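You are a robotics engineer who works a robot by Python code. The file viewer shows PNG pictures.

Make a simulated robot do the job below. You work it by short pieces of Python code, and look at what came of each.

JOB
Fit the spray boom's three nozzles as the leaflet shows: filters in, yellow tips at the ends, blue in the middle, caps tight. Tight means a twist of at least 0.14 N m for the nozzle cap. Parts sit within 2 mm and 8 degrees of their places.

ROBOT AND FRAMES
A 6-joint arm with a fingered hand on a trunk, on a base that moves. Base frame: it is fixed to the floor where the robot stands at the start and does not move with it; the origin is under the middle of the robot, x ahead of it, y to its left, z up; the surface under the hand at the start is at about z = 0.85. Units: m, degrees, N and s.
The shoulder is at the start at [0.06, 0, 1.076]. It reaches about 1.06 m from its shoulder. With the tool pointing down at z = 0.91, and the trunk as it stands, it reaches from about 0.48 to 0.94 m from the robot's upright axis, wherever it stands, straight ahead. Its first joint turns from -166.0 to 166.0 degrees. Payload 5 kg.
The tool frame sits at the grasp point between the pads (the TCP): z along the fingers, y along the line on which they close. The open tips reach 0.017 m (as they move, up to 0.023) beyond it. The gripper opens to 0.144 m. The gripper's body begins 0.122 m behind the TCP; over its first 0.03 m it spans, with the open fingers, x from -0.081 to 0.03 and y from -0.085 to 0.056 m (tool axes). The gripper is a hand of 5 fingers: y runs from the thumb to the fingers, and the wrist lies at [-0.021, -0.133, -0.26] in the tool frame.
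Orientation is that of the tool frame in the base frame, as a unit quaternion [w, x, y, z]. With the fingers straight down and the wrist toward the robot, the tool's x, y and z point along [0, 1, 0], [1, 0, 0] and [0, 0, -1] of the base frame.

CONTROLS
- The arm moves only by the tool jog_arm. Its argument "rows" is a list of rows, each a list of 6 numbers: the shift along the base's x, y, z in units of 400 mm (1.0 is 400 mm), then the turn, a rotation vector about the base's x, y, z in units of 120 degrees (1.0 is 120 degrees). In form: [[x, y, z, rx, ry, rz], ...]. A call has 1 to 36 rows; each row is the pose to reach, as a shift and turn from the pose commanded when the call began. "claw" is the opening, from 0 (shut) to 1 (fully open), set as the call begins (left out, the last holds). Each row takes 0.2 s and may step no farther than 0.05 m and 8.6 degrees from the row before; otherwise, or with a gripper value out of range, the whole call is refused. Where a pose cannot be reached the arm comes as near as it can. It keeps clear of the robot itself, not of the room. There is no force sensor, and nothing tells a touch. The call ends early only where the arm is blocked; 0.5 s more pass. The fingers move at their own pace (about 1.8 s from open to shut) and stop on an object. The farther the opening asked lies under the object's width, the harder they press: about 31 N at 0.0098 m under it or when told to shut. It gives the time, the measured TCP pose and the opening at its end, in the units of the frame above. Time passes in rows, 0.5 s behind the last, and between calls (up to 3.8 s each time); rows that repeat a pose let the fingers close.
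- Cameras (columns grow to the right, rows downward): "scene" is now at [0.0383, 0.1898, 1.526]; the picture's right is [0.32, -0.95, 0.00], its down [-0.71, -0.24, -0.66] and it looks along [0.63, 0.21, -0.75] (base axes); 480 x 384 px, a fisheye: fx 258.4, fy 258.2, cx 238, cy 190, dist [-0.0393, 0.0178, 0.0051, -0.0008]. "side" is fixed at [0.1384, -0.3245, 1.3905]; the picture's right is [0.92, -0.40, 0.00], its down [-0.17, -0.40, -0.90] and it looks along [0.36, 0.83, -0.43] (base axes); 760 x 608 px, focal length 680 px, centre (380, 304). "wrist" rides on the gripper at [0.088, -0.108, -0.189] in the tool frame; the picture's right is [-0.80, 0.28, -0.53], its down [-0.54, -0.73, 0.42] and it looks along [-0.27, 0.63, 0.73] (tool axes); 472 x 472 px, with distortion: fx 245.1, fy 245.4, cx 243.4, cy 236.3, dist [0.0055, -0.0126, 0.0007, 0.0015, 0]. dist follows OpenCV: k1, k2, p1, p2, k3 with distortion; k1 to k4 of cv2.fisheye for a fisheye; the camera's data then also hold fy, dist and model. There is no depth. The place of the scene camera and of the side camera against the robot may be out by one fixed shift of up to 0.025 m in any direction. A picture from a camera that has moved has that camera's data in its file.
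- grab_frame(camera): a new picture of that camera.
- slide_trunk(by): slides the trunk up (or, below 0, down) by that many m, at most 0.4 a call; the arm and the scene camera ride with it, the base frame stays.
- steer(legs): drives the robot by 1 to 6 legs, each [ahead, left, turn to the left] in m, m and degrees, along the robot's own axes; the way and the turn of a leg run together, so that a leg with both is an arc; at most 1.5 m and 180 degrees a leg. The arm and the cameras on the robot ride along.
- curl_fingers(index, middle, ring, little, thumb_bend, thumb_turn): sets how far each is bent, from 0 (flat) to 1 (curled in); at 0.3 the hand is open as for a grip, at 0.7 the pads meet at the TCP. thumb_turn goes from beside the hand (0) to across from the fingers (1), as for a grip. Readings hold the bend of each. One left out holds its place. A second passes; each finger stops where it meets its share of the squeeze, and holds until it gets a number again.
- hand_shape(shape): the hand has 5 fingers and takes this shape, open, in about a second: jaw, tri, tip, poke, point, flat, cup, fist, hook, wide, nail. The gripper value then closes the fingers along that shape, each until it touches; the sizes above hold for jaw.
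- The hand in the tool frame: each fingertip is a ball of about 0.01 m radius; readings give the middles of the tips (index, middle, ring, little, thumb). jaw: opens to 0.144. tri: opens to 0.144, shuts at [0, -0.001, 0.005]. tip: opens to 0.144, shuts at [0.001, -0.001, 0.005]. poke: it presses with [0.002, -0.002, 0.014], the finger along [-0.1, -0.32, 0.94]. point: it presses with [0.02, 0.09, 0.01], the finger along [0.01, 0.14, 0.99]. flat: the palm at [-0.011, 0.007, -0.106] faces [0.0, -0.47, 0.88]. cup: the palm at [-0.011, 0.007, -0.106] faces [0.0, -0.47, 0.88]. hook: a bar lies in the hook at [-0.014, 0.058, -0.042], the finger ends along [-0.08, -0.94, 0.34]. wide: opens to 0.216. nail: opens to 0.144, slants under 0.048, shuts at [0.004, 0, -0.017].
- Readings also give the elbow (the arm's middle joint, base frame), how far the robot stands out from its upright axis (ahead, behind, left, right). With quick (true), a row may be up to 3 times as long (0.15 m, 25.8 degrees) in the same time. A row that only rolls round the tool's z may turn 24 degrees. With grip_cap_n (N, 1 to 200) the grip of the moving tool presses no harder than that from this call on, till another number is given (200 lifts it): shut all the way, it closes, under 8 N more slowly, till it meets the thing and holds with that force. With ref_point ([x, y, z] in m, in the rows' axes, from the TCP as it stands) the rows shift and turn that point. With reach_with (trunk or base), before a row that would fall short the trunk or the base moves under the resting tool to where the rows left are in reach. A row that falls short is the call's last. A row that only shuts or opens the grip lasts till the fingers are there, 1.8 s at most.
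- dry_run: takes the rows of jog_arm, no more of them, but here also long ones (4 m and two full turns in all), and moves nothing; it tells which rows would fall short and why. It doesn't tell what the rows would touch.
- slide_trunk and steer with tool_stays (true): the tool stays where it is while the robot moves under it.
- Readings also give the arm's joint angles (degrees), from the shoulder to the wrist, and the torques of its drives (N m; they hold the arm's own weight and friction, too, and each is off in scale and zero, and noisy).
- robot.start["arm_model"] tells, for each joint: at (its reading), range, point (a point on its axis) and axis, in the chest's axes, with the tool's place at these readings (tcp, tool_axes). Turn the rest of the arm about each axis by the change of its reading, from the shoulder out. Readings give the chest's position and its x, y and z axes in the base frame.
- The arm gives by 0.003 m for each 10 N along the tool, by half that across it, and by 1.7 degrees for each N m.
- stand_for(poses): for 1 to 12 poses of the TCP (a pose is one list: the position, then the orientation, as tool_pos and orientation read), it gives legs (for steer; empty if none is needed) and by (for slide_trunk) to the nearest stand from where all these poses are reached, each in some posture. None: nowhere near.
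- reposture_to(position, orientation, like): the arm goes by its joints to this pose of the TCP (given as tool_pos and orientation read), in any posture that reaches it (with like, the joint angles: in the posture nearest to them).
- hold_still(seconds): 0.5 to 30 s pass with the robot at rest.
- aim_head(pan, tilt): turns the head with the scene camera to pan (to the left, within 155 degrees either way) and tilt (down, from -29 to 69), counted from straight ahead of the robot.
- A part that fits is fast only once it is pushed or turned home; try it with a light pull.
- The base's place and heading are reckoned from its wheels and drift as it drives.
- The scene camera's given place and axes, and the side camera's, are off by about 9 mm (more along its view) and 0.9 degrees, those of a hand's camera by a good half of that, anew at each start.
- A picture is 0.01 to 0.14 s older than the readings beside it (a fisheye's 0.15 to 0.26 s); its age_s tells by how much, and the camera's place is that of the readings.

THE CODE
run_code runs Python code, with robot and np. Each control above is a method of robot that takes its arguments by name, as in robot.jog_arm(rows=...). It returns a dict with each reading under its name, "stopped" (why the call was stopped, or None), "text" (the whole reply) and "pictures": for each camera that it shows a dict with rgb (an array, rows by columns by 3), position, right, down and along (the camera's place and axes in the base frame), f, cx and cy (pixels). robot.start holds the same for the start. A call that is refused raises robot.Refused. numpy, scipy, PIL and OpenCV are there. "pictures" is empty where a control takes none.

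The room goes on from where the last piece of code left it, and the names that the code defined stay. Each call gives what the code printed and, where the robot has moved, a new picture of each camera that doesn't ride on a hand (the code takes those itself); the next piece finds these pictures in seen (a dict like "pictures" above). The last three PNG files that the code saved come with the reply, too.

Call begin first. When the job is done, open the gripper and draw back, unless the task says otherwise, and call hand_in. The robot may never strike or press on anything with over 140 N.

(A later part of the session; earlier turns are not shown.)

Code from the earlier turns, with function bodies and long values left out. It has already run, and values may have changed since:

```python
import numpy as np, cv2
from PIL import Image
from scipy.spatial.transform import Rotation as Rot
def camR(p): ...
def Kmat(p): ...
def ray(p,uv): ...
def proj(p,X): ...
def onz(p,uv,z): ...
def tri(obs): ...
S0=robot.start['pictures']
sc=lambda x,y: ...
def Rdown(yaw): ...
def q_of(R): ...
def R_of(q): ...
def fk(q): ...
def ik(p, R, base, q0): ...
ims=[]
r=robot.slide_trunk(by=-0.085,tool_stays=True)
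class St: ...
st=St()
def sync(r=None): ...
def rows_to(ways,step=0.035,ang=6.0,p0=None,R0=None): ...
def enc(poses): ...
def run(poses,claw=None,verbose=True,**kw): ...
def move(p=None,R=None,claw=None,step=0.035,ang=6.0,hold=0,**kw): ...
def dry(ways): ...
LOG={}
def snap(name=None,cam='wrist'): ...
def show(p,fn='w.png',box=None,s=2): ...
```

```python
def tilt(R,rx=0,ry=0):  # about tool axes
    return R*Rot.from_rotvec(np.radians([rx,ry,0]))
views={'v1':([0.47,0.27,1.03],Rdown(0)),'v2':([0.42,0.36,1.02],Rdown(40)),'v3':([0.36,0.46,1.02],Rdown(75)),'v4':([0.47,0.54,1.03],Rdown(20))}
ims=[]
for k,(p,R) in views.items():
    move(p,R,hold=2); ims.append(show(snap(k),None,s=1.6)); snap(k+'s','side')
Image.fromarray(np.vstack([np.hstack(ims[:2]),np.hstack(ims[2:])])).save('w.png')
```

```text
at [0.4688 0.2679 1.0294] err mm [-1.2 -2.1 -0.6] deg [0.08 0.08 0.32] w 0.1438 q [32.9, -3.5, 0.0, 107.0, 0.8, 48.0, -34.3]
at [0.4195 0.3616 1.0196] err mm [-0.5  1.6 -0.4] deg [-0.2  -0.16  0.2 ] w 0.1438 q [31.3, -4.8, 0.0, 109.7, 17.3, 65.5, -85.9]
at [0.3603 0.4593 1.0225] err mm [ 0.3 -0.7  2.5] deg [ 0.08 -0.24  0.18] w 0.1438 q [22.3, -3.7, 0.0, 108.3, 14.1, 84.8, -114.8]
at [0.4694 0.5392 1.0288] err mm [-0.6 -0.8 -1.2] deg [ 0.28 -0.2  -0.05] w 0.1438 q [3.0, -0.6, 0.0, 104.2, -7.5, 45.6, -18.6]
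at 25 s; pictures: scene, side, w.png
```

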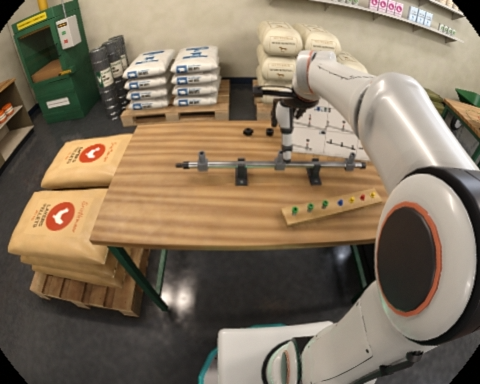

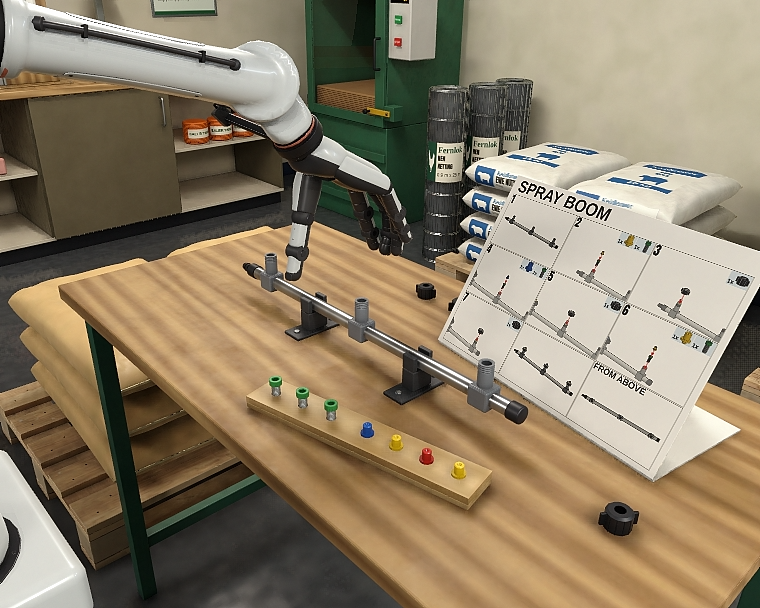

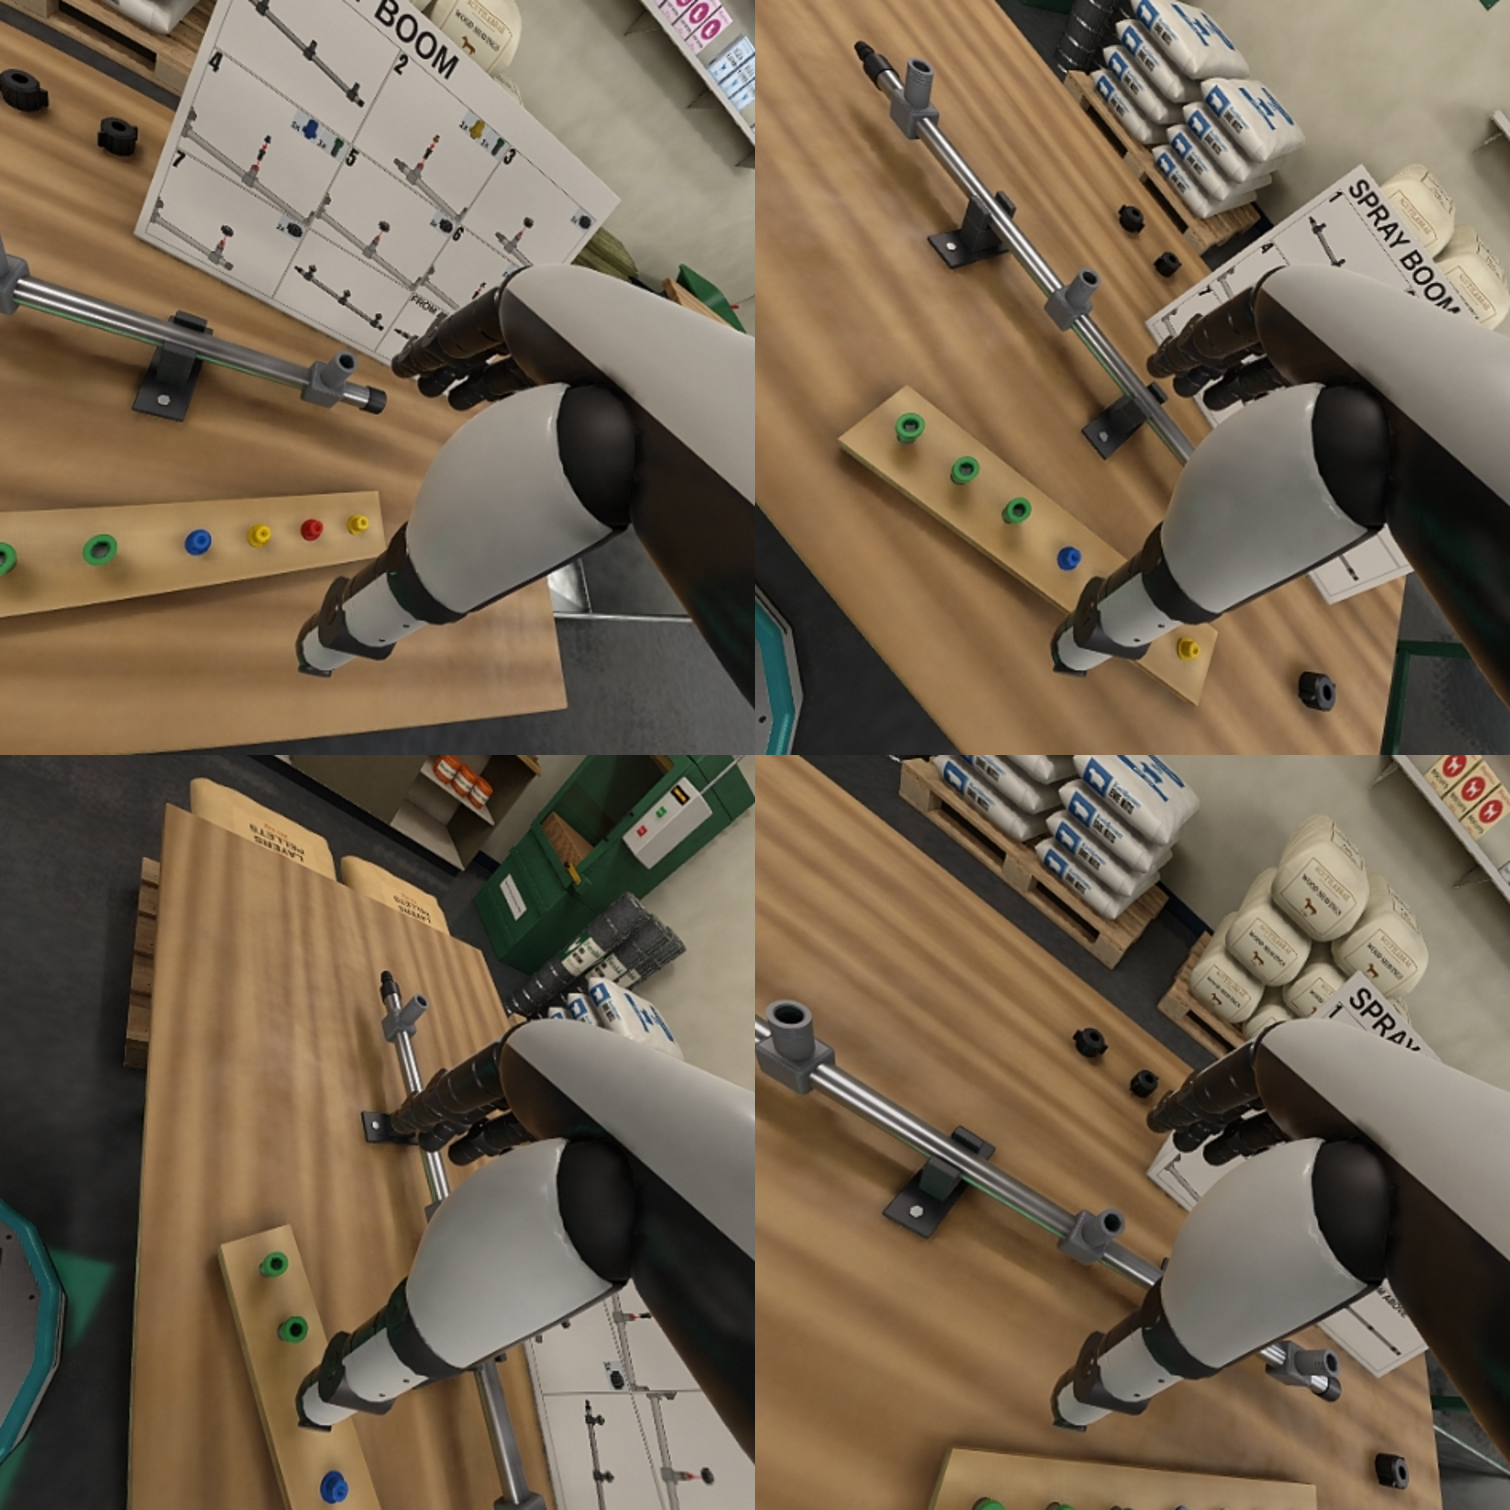

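```python
def g(x,y): return ((x%755+.5)/1.6-.5,(y%755+.5)/1.6-.5)
man={'N1':{'v2':g(919,65),'v3':g(421,1000),'v4':g(790,1013)},
'N2':{'v2':g(1090,276),'v4':g(1112,1222)},
'N3':{'v1':g(346,361),'v4':g(1332,1362),'l1':(513/3-.33,833/3-.33)},
'F1':{'v2':g(910,425),'v3':g(276,1263)},
'F2':{'v2':g(965,469),'v3':g(295,1329)},
'F3':{'v1':g(100,549),'v2':g(1018,509)},
'B':{'v1':g(201,540),'v2':g(1073,557),'v3':g(340,1488),'l1':(149/3-.33,1120/3-.33)},
'Y1':{'v1':g(264,533),'l1':(270/3-.33,1131/3-.33)},
'R':{'v1':g(315,527),'l1':(379/3-.33,1140/3-.33)},
'Y2':{'v1':g(363,522),'v2':g(1195,649),'l1':(479/3-.33,1149/3-.33)},
'C1':{'v1':g(18,82),'v2':g(1134,212),'v4':g(1091,1036),'l1':(147/3-.33,283/3-.33)},
'C2':{'v1':g(119,127),'v2':g(1169,258),'v4':g(1146,1077),'l1':(283/3-.33,371/3-.33)},
'C3':{'v2':g(1326,691),'v4':g(1401,1472)},
'boltR':{'v1':g(164,399),'v2':g(1103,437),'l1':(190/3-.33,838/3-.33)},
'boltL':{'v2':g(951,246),'v3':g(375,1125),'v4':g(917,1211)},
'leafBL':{'v1':g(134,233),'v2':g(1145,326),'v4':g(1147,1173),'l1':(249/3,545/3)},
}
X0={}
for k,o in man.items():
    X,e=tri([(LOG[v],uv) for v,uv in o.items()]);X0[k]=X;print(k,X,(np.array(e)*1000).round(1))
```

```text
N1 [0.425  0.7798 0.9487] [2.3 3.9 1.7]
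N2 [0.5003 0.5383 0.9514] [1.4 1.4]
N3 [0.5726 0.3042 0.9563] [2.  0.9 1.6]
F1 [0.3276 0.4457 0.9291] [2. 2.]
F2 [0.3489 0.4067 0.9311] [2. 2.]
F3 [0.3837 0.3753 0.8997] [3.2 3.2]
B [0.4143 0.322  0.8902] [5.6 1.8 5.8 2.4]
Y1 [0.4391 0.286  0.8781] [0.6 0.6]
R [0.4623 0.2473 0.8755] [0.8 0.8]
Y2 [0.4822 0.2092 0.8893] [2.9 3.7 1. ]
C1 [0.7017 0.7048 0.8725] [2.7 2.7 0.9 1.6]
C2 [0.7305 0.6224 0.8717] [1.1 1.9 0.4 1.1]
C3 [0.615  0.0755 0.8751] [0.5 0.5]
boltR [0.5008 0.4088 0.864 ] [3.3 4.2 1.1]
boltL [0.4283 0.6462 0.8558] [2.7 4.3 2.5]
leafBL [0.6343 0.5305 0.8578] [4.4 7.1 1.2 1.7]
at 25 s; pictures: none, as the robot has not moved
```

```python
views2={'v5':([0.44,0.70,1.03],Rdown(10)),'v6':([0.45,0.66,1.04],Rdown(-30)),'v7':([0.47,0.46,1.04],Rdown(-35)),'v8':([0.44,0.36,1.05],tilt(Rdown(10),0,20)),
'v9':([0.48,0.25,1.05],tilt(Rdown(25),20,0)),'v10':([0.50,0.20,1.03],Rdown(50)),'v11':([0.50,0.30,1.06],tilt(Rdown(60),15,-20)),'v12':([0.50,0.50,1.06],tilt(Rdown(70),15,-15)),
'v13':([0.45,0.55,1.06],tilt(Rdown(30),-15,0))}
base=(-0.1334,0.3307,18.65,0.99);q=st.last['joint angles']
for k,(p,R) in views2.items():
    q,e=ik(p,R,base,q);print(k,q.round(),round(e,4),(R.as_matrix()@np.array([[0,-.09,.015],[0,.1,.015],[-.07,.1,0],[.088,-.108,-.189]]).T+np.array(p)[:,None])[2].round(3))
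```

```text
v5 [-20.   8.   0.  94. -37.  55.  25.] 0.0 [1.015 1.015 1.03  1.219]
v6 [-23.  14.   0.  84. -62.  86.  56.] 0.0 [1.025 1.025 1.04  1.229]
v7 [ -3.   1.   0. 100. -55.  72.  49.] 0.0 [1.025 1.025 1.04  1.229]
v8 [ 35.  -4.   0. 108.  22.  64. -54.] 0.0 [1.036 1.036 1.026 1.258]
v9 [ 33.  17.   0.  76. -15.  89. -67.] 0.0 [1.067 1.002 1.016 1.265]
v10 [  46.   21.    0.   77.   10.   91. -112.] 0.0 [1.015 1.015 1.03  1.219]
v11 [ 26.   6.   0.  90.  -3.  70. -99.] 0.0 [1.069 1.021 1.058 1.229]
v12 [  6.  11.   0.  82.  -8.  75. -87.] 0.0 [1.069 1.02  1.052 1.241]
v13 [  6. -11.   0. 116.  22.  32. -46.] 0.0 [1.022 1.071 1.086 1.215]
at 25 s; pictures: none, as the robot has not moved
```

```python
ims=[]
for k,(p,R) in views2.items():
    move(p,R,hold=3); ims.append(show(snap(k),None,s=1.1)); snap(k+'s','side')
Image.fromarray(np.vstack([np.hstack(ims[i:i+3]) for i in (0,3,6)])).save('w.png')
```

```text
at [0.4364 0.702  1.0278] err mm [-3.6  2.  -2.2] deg [-0.15 -0.18 -0.02] w 0.1438 q [-20.0, 6.9, 0.0, 95.4, -38.1, 54.4, 25.8]
at [0.4486 0.6615 1.0378] err mm [-1.4  1.5 -2.2] deg [-0.06  0.1   0.  ] w 0.1438 q [-23.1, 14.1, 0.0, 85.0, -61.6, 85.2, 56.0]
at [0.4677 0.4593 1.0393] err mm [-2.3 -0.7 -0.7] deg [-0.1  -0.05  0.03] w 0.1438 q [-2.9, 0.7, 0.0, 101.1, -54.9, 71.3, 49.6]
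at [0.4402 0.3603 1.0493] err mm [ 0.2  0.3 -0.7] deg [-0.13 -0.05  0.04] w 0.1438 q [35.4, -4.1, 0.0, 107.9, 21.9, 63.8, -54.5]
at [0.4808 0.2513 1.0482] err mm [ 0.8  1.3 -1.8] deg [ 0.19 -0.2  -0.23] w 0.1438 q [33.0, 16.2, 0.0, 76.8, -14.4, 87.8, -66.7]
at [0.5008 0.1982 1.0295] err mm [ 0.8 -1.8 -0.5] deg [-0.04 -0.11  0.12] w 0.1438 q [46.5, 20.6, 0.0, 77.4, 10.4, 90.8, -112.2]
at [0.4994 0.3012 1.0596] err mm [-0.6  1.2 -0.4] deg [-0.08 -0.36  0.14] w 0.1438 q [26.6, 5.3, 0.0, 90.8, -3.0, 69.6, -98.9]
at [0.5015 0.4994 1.0594] err mm [ 1.5 -0.6 -0.6] deg [ 0.2  -0.23 -0.21] w 0.1439 q [6.7, 11.0, 0.0, 82.9, -7.6, 74.2, -87.0]
at [0.4497 0.5493 1.0592] err mm [-0.3 -0.7 -0.8] deg [ 0.06 -0.13 -0.06] w 0.1439 q [6.1, -11.2, 0.0, 116.6, 23.2, 31.4, -47.2]
at 46 s; pictures: scene, side, w.png
```

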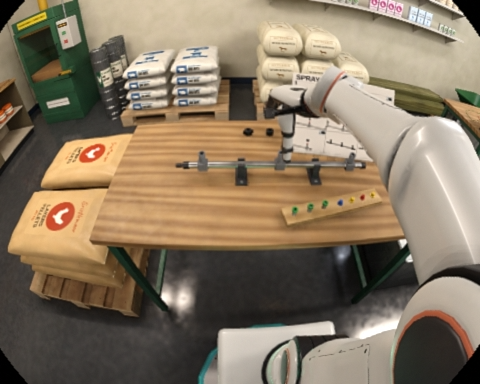

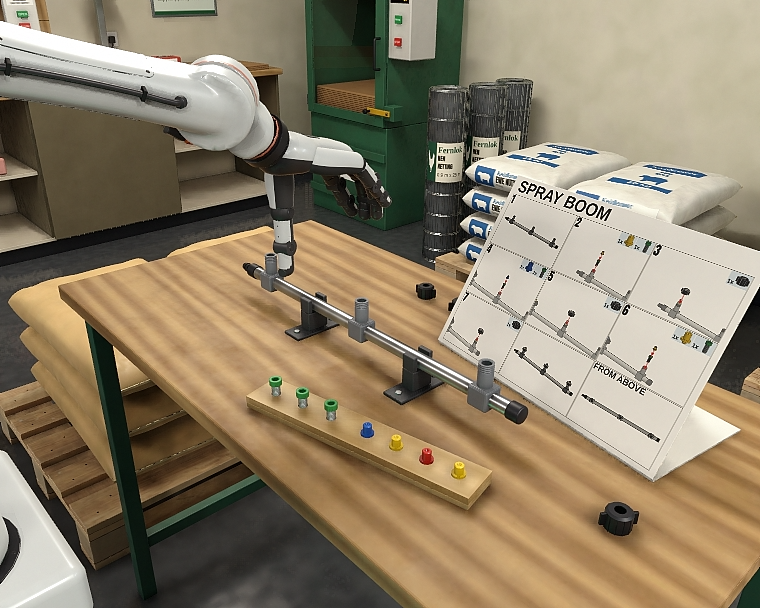

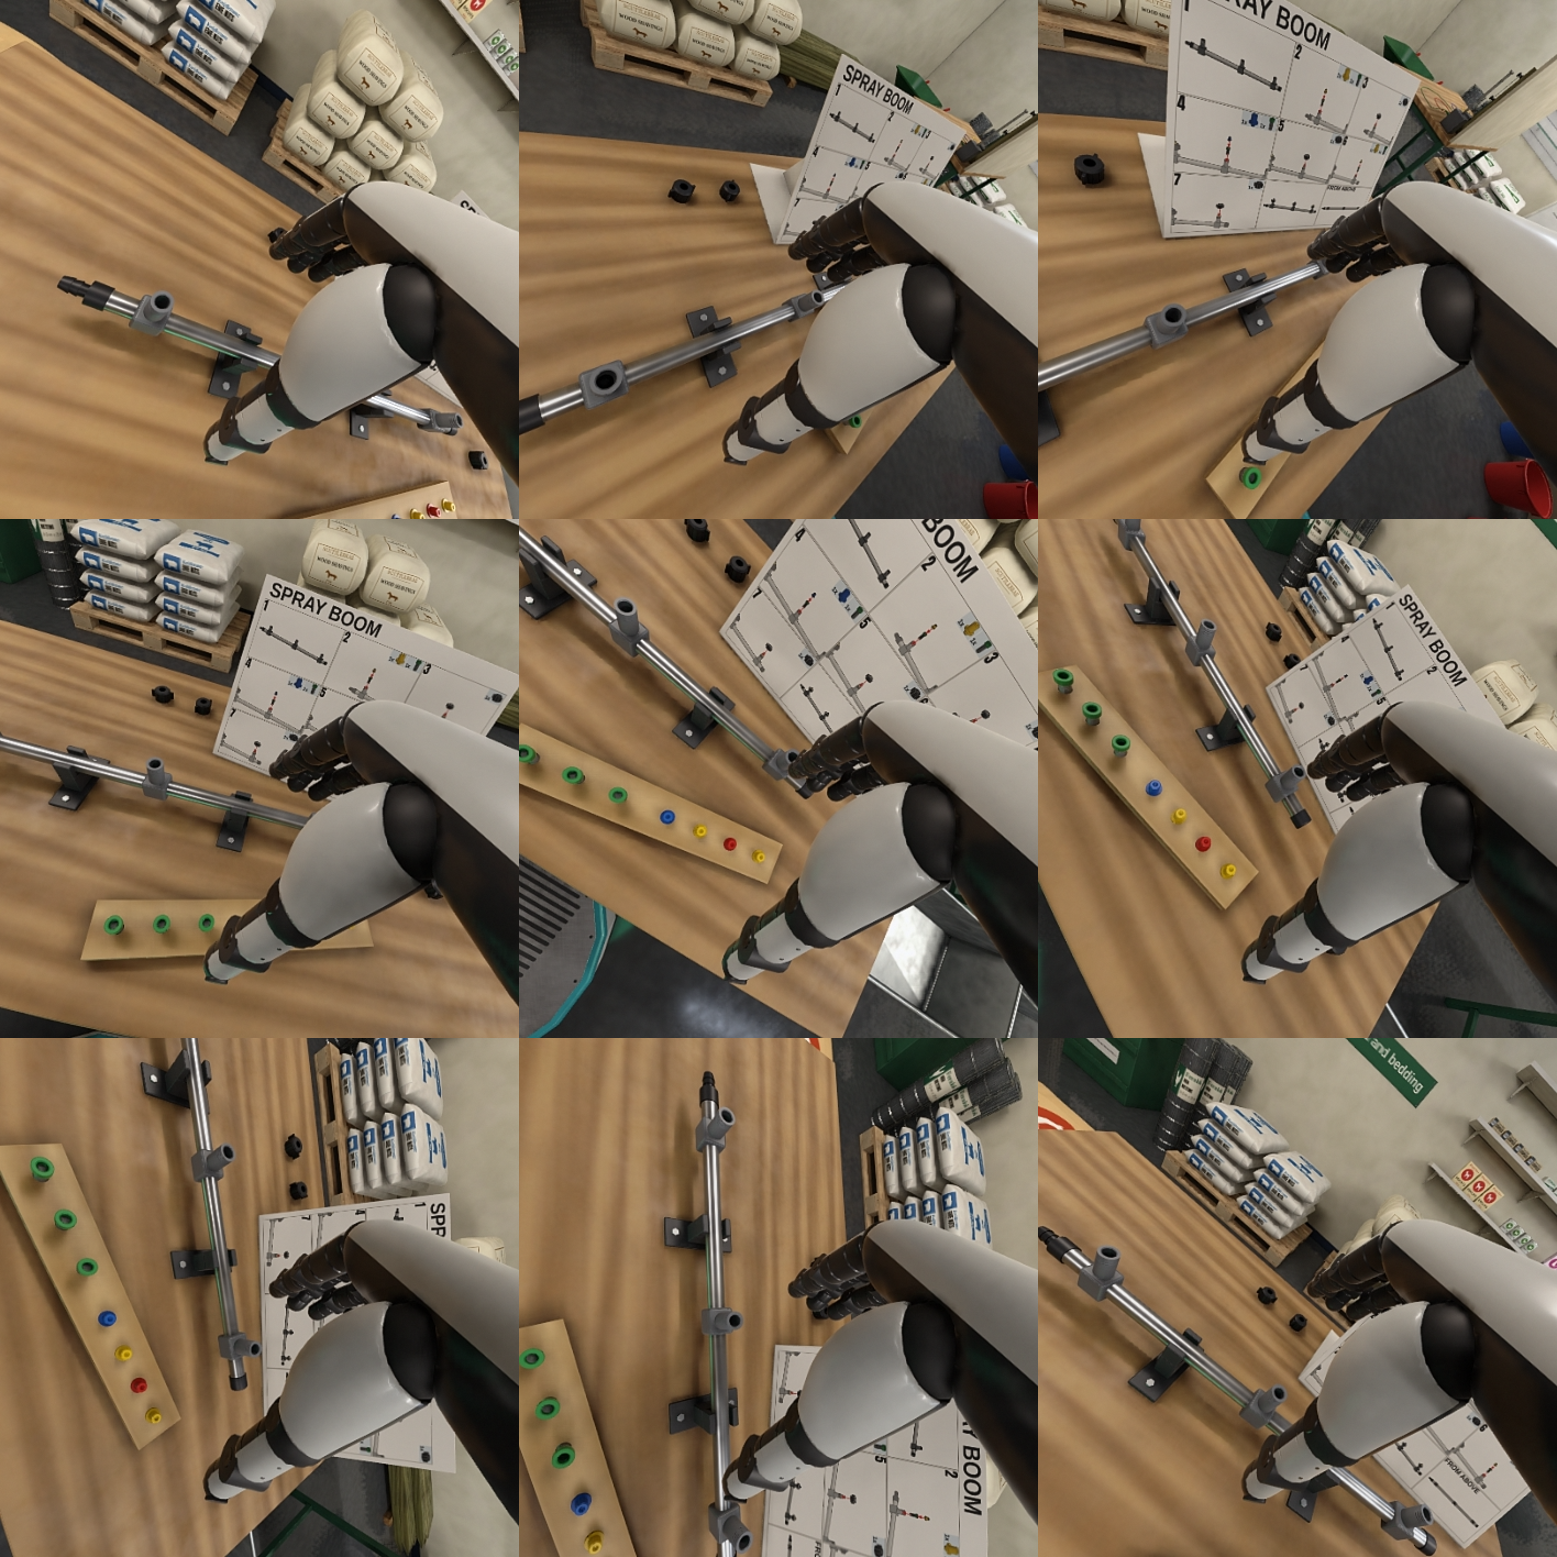

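```python
def g2(x,y): return ((x%519+.5)*472/519-.5,(y%519+.5)*472/519-.5)
add={'N1':{'v5':(161,301),'v6':(605,380),'v12':(728,1115),'v13':(1108,1253)},
'N2':{'v6':(817,298),'v7':(1173,314),'v8':(156,764),'v9':(625,605),'v10':(1210,625),'v11':(228,1153),'v12':(734,1320),'v13':(1278,1393)},
'N3':{'v10':(1300,771),'v11':(255,1349),'v13':(1428,1512),'v5':(457,417)},
'F1':{'v7':(1251,478),'v8':(114,924),'v10':(1062,676),'v11':(42,1167),'v12':(533,1357)},
'F2':{'v8':(162,923),'v9':(572,774),'v10':(1091,709),'v11':(65,1219),'v12':(548,1407)},
'F3':{'v8':(207,922),'v9':(618,795),'v10':(1121,743),'v11':(88,1267),'v12':(565,1456)},
'B':{'v9':(667,817),'v10':(1155,787),'v11':(109,1319),'v12':(584,1506)},
'Y1':{'v9':(701,831),'v10':(1181,815),'v11':(126,1353)},
'R':{'v9':(731,845),'v10':(1205,843),'v11':(142,1386)},
'Y2':{'v9':(761,857),'v10':(1231,870),'v11':(157,1417)},
'boltR':{'v5':(360,428),'v7':(1260,323),'v8':(232,840),'v9':(690,733),'v10':(1210,738),'v11':(183,1263),'v12':(680,1417),'v13':(1302,1504)},
'boltL':{'v5':(226,385),'v6':(722,369),'v8':(66,798),'v9':(529,600),'v10':(1137,614),'v11':(154,1081),'v12':(677,1232),'v13':(1145,1382)},
'leafBL':{'v7':(1164,238),'v8':(213,752),'v9':(720,631),'v10':(1265,688),'v11':(260,1215),'v12':(775,1345)}}
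for k,o in add.items():
    for v,uv in o.items(): man[k][v]=g2(*uv)
VW=['l1']+['v%d'%i for i in range(1,14)]
# nominal mount from the data
for v in VW[:5]:
    p=LOG[v];Rt=p['tool_R'].as_matrix();print(Rt.T@(p['position']-p['tool_pos']),(camR(p)@Rt).ravel())
stack=np.array([LOG[v]['rgb'] for v in VW]).astype(float)
mask=np.full((472,472),255,np.uint8)
cv2.fillPoly(mask,[np.array([[240,230],[255,200],[320,155],[380,160],[472,200],[472,472],[440,472],[385,350],[300,395],[215,432],[180,425],[180,385],[205,352],[245,315],[262,270],[245,255]],np.int32)],0)
sift=cv2.SIFT_create(contrastThreshold=0.02)
FE={}
for v in VW:
    im=cv2.resize(cv2.cvtColor(LOG[v]['rgb'],cv2.COLOR_RGB2GRAY),None,fx=2,fy=2,interpolation=cv2.INTER_CUBIC)
    kp,de=sift.detectAndCompute(im,cv2.resize(mask,None,fx=2,fy=2,interpolation=cv2.INTER_NEAREST))
    FE[v]=(np.array([(np.array(k.pt)+.25)/2-.5 for k in kp]),de)
print({v:len(FE[v][0]) for v in VW})
def rays(p,uvs):
    uvs=np.array(uvs,float).reshape(-1,1,2)
    n=cv2.undistortPoints(uvs,Kmat(p),np.array(p.get('dist',np.zeros(5)))).reshape(-1,2)
    d=np.c_[n,np.ones(len(n))]@camR(p);return d/np.linalg.norm(d,axis=1)[:,None]
bf=cv2.BFMatcher();MT=[]
for i,a in enumerate(VW):
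    for b in VW[i+1:]:
        m=bf.knnMatch(FE[a][1],FE[b][1],k=2);m=[x for x,y in m if x.distance<0.7*y.distance]
        if not m: continue
        ia=np.array([x.queryIdx for x in m]);ib=np.array([x.trainIdx for x in m])
        da=rays(LOG[a],FE[a][0][ia]);db=rays(LOG[b],FE[b][0][ib]);t=LOG[b]['position']-LOG[a]['position'];t/=np.linalg.norm(t)
        n=np.cross(t,da);n/=np.linalg.norm(n,axis=1)[:,None];ok=np.abs((n*db).sum(1))<0.03
        MT+= [(a,int(x),b,int(y)) for x,y in zip(ia[ok],ib[ok])]
print(len(MT))
```

```text
[ 0.0879 -0.1072 -0.1873] [-0.7963  0.2859 -0.5331 -0.543  -0.7261  0.4217 -0.2664  0.6252  0.7334]
[ 0.0895 -0.108  -0.1865] [-0.7972  0.2825 -0.5335 -0.5411 -0.7263  0.4239 -0.2677  0.6265  0.7319]
[ 0.088  -0.107  -0.1873] [-0.7968  0.2828 -0.534  -0.5412 -0.7268  0.4229 -0.2685  0.626   0.7321]
[ 0.0878 -0.1068 -0.1862] [-0.7975  0.2818 -0.5334 -0.5405 -0.7265  0.4243 -0.268   0.6267  0.7317]
[ 0.0876 -0.107  -0.1872] [-0.7954  0.2843 -0.5353 -0.5441 -0.7242  0.424  -0.267   0.6284  0.7306]
{'l1': 2947, 'v1': 2808, 'v2': 2069, 'v3': 1756, 'v4': 1977, 'v5': 2198, 'v6': 2221, 'v7': 2743, 'v8': 3099, 'v9': 2424, 'v10': 2193, 'v11': 1451, 'v12': 1686, 'v13': 2396}
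7763
at 46 s; pictures: none, as the robot has not moved
```

```python
from scipy.sparse import lil_matrix
par={}
def find(x):
    while par.setdefault(x,x)!=x: par[x]=par[par[x]];x=par[x]
    return x
for a,i,b,j in MT: par[find((a,i))]=find((b,j))
tr={}
for x in list(par): tr.setdefault(find(x),[]).append(x)
tracks=[];seenuv=set()
for t in tr.values():
    vs=[v for v,_ in t]
    if len(t)<3 or len(set(vs))<len(vs): continue
    o={v:FE[v][0][i] for v,i in t}
    key=[(v,round(uv[0],1),round(uv[1],1)) for v,uv in o.items()]
    if any(k in seenuv for k in key): continue
    X,e=tri([(LOG[v],uv) for v,uv in o.items()])
    if np.linalg.norm(X-[.5,.5,1])>6: continue
    er=[np.linalg.norm(proj(LOG[v],X)-uv) for v,uv in o.items()]
    if max(er)<9 and all((X-LOG[v]['position'])@LOG[v]['along']>0.1 for v in o): tracks.append((X,o,1.0));seenuv|=set(key)
print(len(tracks),sum(t[0][2]>0.8 and t[0][0]<1 for t in tracks))
MK=list(man)
for k in MK: tracks.append((X0[k],man[k],1.0))
W=LOG['l1'];Kw=Kmat(W);Dw=np.array(W['dist'])
def pw(Xc,K=Kw,D=Dw):
    x=Xc[:,0]/Xc[:,2];y=Xc[:,1]/Xc[:,2];r2=x*x+y*y;s=1+D[0]*r2+D[1]*r2*r2
    xd=x*s+2*D[2]*x*y+D[3]*(r2+2*x*x);yd=y*s+D[2]*(r2+2*y*y)+2*D[3]*x*y
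    return np.c_[K[0,0]*xd+K[0,2],K[1,1]*yd+K[1,2]]
def orth(M):
    u,s,vt=np.linalg.svd(M);return u@vt
def BA(VW,tracks,sp=0.001,sr=0.002,fitK=True,nit=12):
    nv=len(VW);vi={v:i for i,v in enumerate(VW)}
    oi=np.array([(ti,vi[v]) for ti,t in enumerate(tracks) for v in t[1]]);ouv=np.array([uv for t in tracks for uv in t[1].values()])
    C0=np.array([LOG[v]['position'] for v in VW]);R0=np.array([orth(camR(LOG[v])) for v in VW])
    def unpack(x):
        he=x[:6];k=x[6:10];d=x[10:10+6*nv].reshape(nv,6);X=x[10+6*nv:].reshape(-1,3)
        Rc=Rot.from_rotvec(he[3:]).as_matrix()@Rot.from_rotvec(d[:,3:]).as_matrix()@R0
        C=C0+np.einsum('nji,j->ni',R0,he[:3])+d[:,:3]
        K=Kw.copy();K[0,0]+=k[0];K[1,1]+=k[1];K[0,2]+=k[2];K[1,2]+=k[3]
        return he,k,d,X,Rc,C,K
    def f(x):
        he,k,d,X,Rc,C,K=unpack(x)
        Xc=np.einsum('nij,nj->ni',Rc[oi[:,1]],X[oi[:,0]]-C[oi[:,1]])
        e=(pw(Xc,K)-ouv)/0.35
        return np.r_[e.ravel(),(d/np.r_[[sp]*3,[sr]*3]).ravel(),he/np.r_[[.01]*3,[.02]*3],k/(2 if fitK else 1e-3)]
    x=np.r_[np.zeros(10+6*nv),np.array([t[0] for t in tracks]).ravel()]
    no=len(oi);import scipy.sparse as sps,scipy.sparse.linalg as spl
    for it in range(nit):
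        r0=f(x);rows=[];cols=[];vals=[];h=1e-6
        for j in range(10):
            xx=x.copy();xx[j]+=h;dd=(f(xx)-r0)/h;nz=np.nonzero(dd)[0];rows.append(nz);cols.append(np.full(len(nz),j));vals.append(dd[nz])
        for j in range(6):
            xx=x.copy();xx[10+j:10+6*nv:6]+=h;dd=(f(xx)-r0)/h
            rows+= [np.arange(2*no),2*no+j+6*np.arange(nv)];cols+=[10+j+6*np.repeat(oi[:,1],2),10+j+6*np.arange(nv)];vals+=[dd[:2*no],dd[2*no+j+6*np.arange(nv)]]
        for j in range(3):
            xx=x.copy();xx[10+6*nv+j::3]+=h;dd=(f(xx)-r0)/h
            rows.append(np.arange(2*no));cols.append(10+6*nv+j+3*np.repeat(oi[:,0],2));vals.append(dd[:2*no])
        J=sps.csr_matrix((np.concatenate(vals),(np.concatenate(rows),np.concatenate(cols))),shape=(len(r0),len(x)))
        en=np.linalg.norm(r0[:2*no].reshape(-1,2),axis=1);c=2 if it>2 else 10
        w=np.r_[np.repeat(1/(1+(en/c)**2),2),np.ones(len(r0)-2*no)]
        H=(J.T@sps.diags(w)@J+sps.eye(len(x))*1e-1).tocsc();x=x-spl.spsolve(H,J.T@(w*r0))
    cov=np.array([spl.spsolve(H,np.eye(1,len(x),j).ravel())[j] for j in range(10)])
    print('median px',np.median(en)*0.35,'sd',np.sqrt(cov))
    return unpack(x)
he,kk,dd,XX,RC,CC,KK=BA(VW,tracks)
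print('he',he[:3]*1000,np.degrees(he[3:]),'K',kk)
for i,v in enumerate(VW): print(v,(dd[i,:3]*1000).round(1),np.degrees(dd[i,3:]).round(2))
for k,X in zip(MK,XX[-len(MK):]): print(k,X)
```

```text
661 440
median px 0.17316724140025774 sd [0.0008 0.0007 0.0014 0.0012 0.0011 0.0014 0.2686 0.2638 0.1592 0.138 ]
he [ 3.083  -3.0276  9.5169] [-0.2633  0.0381  0.2562] K [ 0.5872  0.5521 -0.2197 -0.8589]
l1 [-0.  -0.3  0.6] [-0.01  0.01 -0.05]
v1 [ 1.1 -0.2  0.8] [-0.01 -0.01  0.01]
v2 [-0.9 -0.  -0.1] [ 0.03 -0.05  0.01]
v3 [0.5 0.3 0.4] [ 0.02 -0.02  0.03]
v4 [-0.1  0.5 -0.1] [ 0.03  0.05 -0.03]
v5 [0.6 0.5 0.9] [ 0.02 -0.1   0.04]
v6 [-0.3  0.3 -1. ] [-0.03  0.05  0.06]
v7 [ 0.5 -0.1  0.7] [-0.1   0.01 -0.01]
v8 [-0.8 -0.9 -0.9] [ 0.06 -0.02 -0.02]
v9 [-1.3  0.7 -1.4] [-0.01 -0.02  0.11]
v10 [ 0.6  0.5 -0.2] [-0.05 -0.    0.05]
v11 [0.3 0.2 0.2] [ 0.05  0.02 -0.05]
v12 [ 0.  -0.8 -0.2] [-0.03  0.05 -0.06]
v13 [-0.1 -0.8  0.2] [ 0.03  0.01 -0.08]
N1 [0.4293 0.7776 0.9489]
N2 [0.5084 0.5394 0.9477]
N3 [0.5862 0.3014 0.9489]
F1 [0.344  0.4614 0.8876]
F2 [0.3694 0.4181 0.887 ]
F3 [0.3956 0.3747 0.8866]
B [0.4267 0.3222 0.8748]
Y1 [0.4495 0.2832 0.8773]
R [0.4725 0.2448 0.8757]
Y2 [0.4953 0.2061 0.8803]
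C1 [0.7124 0.7067 0.8659]
C2 [0.7412 0.6236 0.8659]
C3 [0.6257 0.0799 0.872 ]
boltR [0.5121 0.4081 0.8554]
boltL [0.4344 0.6463 0.8571]
leafBL [0.6444 0.5315 0.854 ]
at 46 s; pictures: none, as the robot has not moved
```

```python
for src in ('meas','cmd','fk'):
    T=[];Rr=[]
    for i,v in enumerate(VW):
        p=LOG[v]
        if src=='meas': tp,tR=p['tool_pos'],p['tool_R'].as_matrix()
        elif src=='cmd': tp,tR=p['cmd'][0],p['cmd'][1].as_matrix()
        else:
            a,b,_=fk(p['q']);Rb=Rot.from_euler('z',18.65,degrees=True).as_matrix();tp=Rb@a+[-0.1334,0.3307,0.99];tR=orth(Rb@b)
        T.append(tR.T@(CC[i]-tp));Rr.append(RC[i]@tR)
    T=np.array(T);Rm=Rot.from_matrix(np.array(Rr)).mean()
    dr=np.degrees((Rot.from_matrix(np.array(Rr))*Rm.inv()).as_rotvec())
    # error at the TCP implied by the camera
    E=[]
    for i,v in enumerate(VW):
        p=LOG[v];Rt=RC[i].T@Rm.as_matrix();tp=CC[i]-Rt@T.mean(0)
        E.append(tp-(p['tool_pos'] if src=='meas' else p['cmd'][0]))
    E=np.array(E)*1000
    print(src,T.mean(0),T.std(0)*1000,dr.std(0),'tcp err sd',E.std(0))
    if src!='fk': print(E.round(1).T)
    if src=='meas': HT,HR=T.mean(0),Rm.as_matrix()
print(HT,HR)
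print(st.last['text'])
```

```text
meas [ 0.0848 -0.0981 -0.1838] [0.5834 0.7255 0.8108] [0.0731 0.0818 0.0697] tcp err sd [0.7185 0.6089 0.6408]
[[-0.3  0.3 -0.4  1.3  0.6 -1.5 -0.  -0.7 -0.9  0.2  0.8  0.4 -0.1  0.7]
 [-0.6  1.  -0.6  0.4  0.1  0.3  0.6  1.  -0.1 -0.2  0.3  0.2  1.6  0.8]
 [-0.1 -0.3 -0.5 -1.  -0.5  1.2  0.2 -0.9  0.2 -0.2 -0.1  0.7  1.1  0.1]]
cmd [ 0.085  -0.0991 -0.1829] [1.6477 1.6427 0.9409] [0.1172 0.1223 0.1414] tcp err sd [1.6732 1.187  1.0254]
[[-0.8 -0.3 -0.6  1.6  0.5 -4.5 -0.8 -2.4 -0.1  1.6  1.9 -0.1  1.4  0.7]
 [-1.  -1.   1.5  0.4 -0.3  2.5  2.   0.1  0.2  1.5 -0.9  2.2  1.8  0.5]
 [ 1.4 -0.4 -0.3  2.  -1.1 -0.4 -1.4 -1.1  0.1 -1.7 -0.1  0.5  0.8  0. ]]
fk [ 0.0862 -0.0968 -0.1849] [1.6706 1.5494 0.7626] [0.0583 0.0498 0.0507] tcp err sd [2.4642 1.3163 1.1416]
[ 0.0848 -0.0981 -0.1838] [[-0.7947  0.2875 -0.5346]
 [-0.5467 -0.7219  0.4244]
 [-0.264   0.6295  0.7308]]
clock: 45.7
tool_pos: [0.4497, 0.5493, 1.0592]
orientation: [0.066, 0.496, 0.858, 0.114]
grip_width: 0.1439
shape: jaw
bend: [0.3, 0.3, 0.3, 0.3, 0.3, 0.97]
fingertips: [[0.0087, 0.0806, 0.0054], [-0.0161, 0.0819, 0.0057], [-0.0389, 0.0829, -0.0002], [-0.0613, 0.0805, -0.0267], [-0.0001, -0.0836, 0.0024]]
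joint angles: [6.1, -11.2, 0.0, 116.6, 23.2, 31.4, -47.2]
joint torques: [-0.86, -12.99, 0.25, -16.58, 0.71, -1.65, 0.01]
elbow: [-0.1076, 0.3429, 1.3445]
joints allow a turn about the tool's z of: [0.0, -100.0]
trunk travel left (down, up): [-0.4, 0.19]
robot x, y, heading: [-0.132, 0.3328, 18.5]
stands out: [0.725, 0.319, 0.319, 0.319]
chest position: [-0.1341, 0.3332, 0.9919]
chest axes: [[0.9475, 0.3197, -0.0006], [-0.3197, 0.9475, -0.0004], [0.0004, 0.0005, 1.0]]
head pan, tilt: [0.0, 47.9]
at 46 s; pictures: none, as the robot has not moved
```

```python
def fix(p):
    q=dict(p);R0=orth(camR(p))
    Rc=Rot.from_rotvec(he[3:]).as_matrix()@R0;C1=p['position']+R0.T@he[:3]
    Rt=p['tool_R'].as_matrix();Rc2=HR@Rt.T;C2=p['tool_pos']+Rt@HT
    Rc=orth(0.65*Rc+0.35*Rc2);C=0.5*(C1+C2)
    return setcam(q,Rc,C)
def setcam(p,Rc,C,wrist=True):
    q=dict(p);q['right'],q['down'],q['along']=Rc;q['position']=np.array(C)
    if wrist: q['f'],q['fy'],q['cx'],q['cy']=KK[0,0],KK[1,1],KK[0,2],KK[1,2]
    return q
CV={v:setcam(LOG[v],RC[i],CC[i]) for i,v in enumerate(VW)}
PT={k:X for k,X in zip(MK,XX[-len(MK):])}
sides=np.array([LOG['v%ds'%i]['rgb'] for i in range(1,14)]+[S0['side']['rgb']])
SB=np.median(sides,0).astype(np.uint8)
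a=show(SB,None,(260,365,480,490),7); a.save('s.png')
b=np.hstack([show(SB,None,(455,345,535,435),9),show(SB,None,(585,470,665,560),9)]);Image.fromarray(b).save('s2.png')
def crop(p,X,h=24,s=8):
    u,v=np.round(proj(p,X)).astype(int);return np.array(show(p,None,(u-h,v-h,u+h,v+h),s))
L=[('v2','F1'),('v10','F1'),('v1','F3'),('v2','Y2'),('v10','B'),('l1','Y1'),('v4','N1'),('v6','N1'),('v7','C2'),('v1','C2'),('l1','C1'),('v2','C3')]
cs=[crop(CV[v],PT[k]) for v,k in L]
Image.fromarray(np.vstack([np.hstack(cs[i:i+4]) for i in (0,4,8)])).save('w.png')
```

```text
at 46 s; pictures: s.png, s2.png, w.png
```

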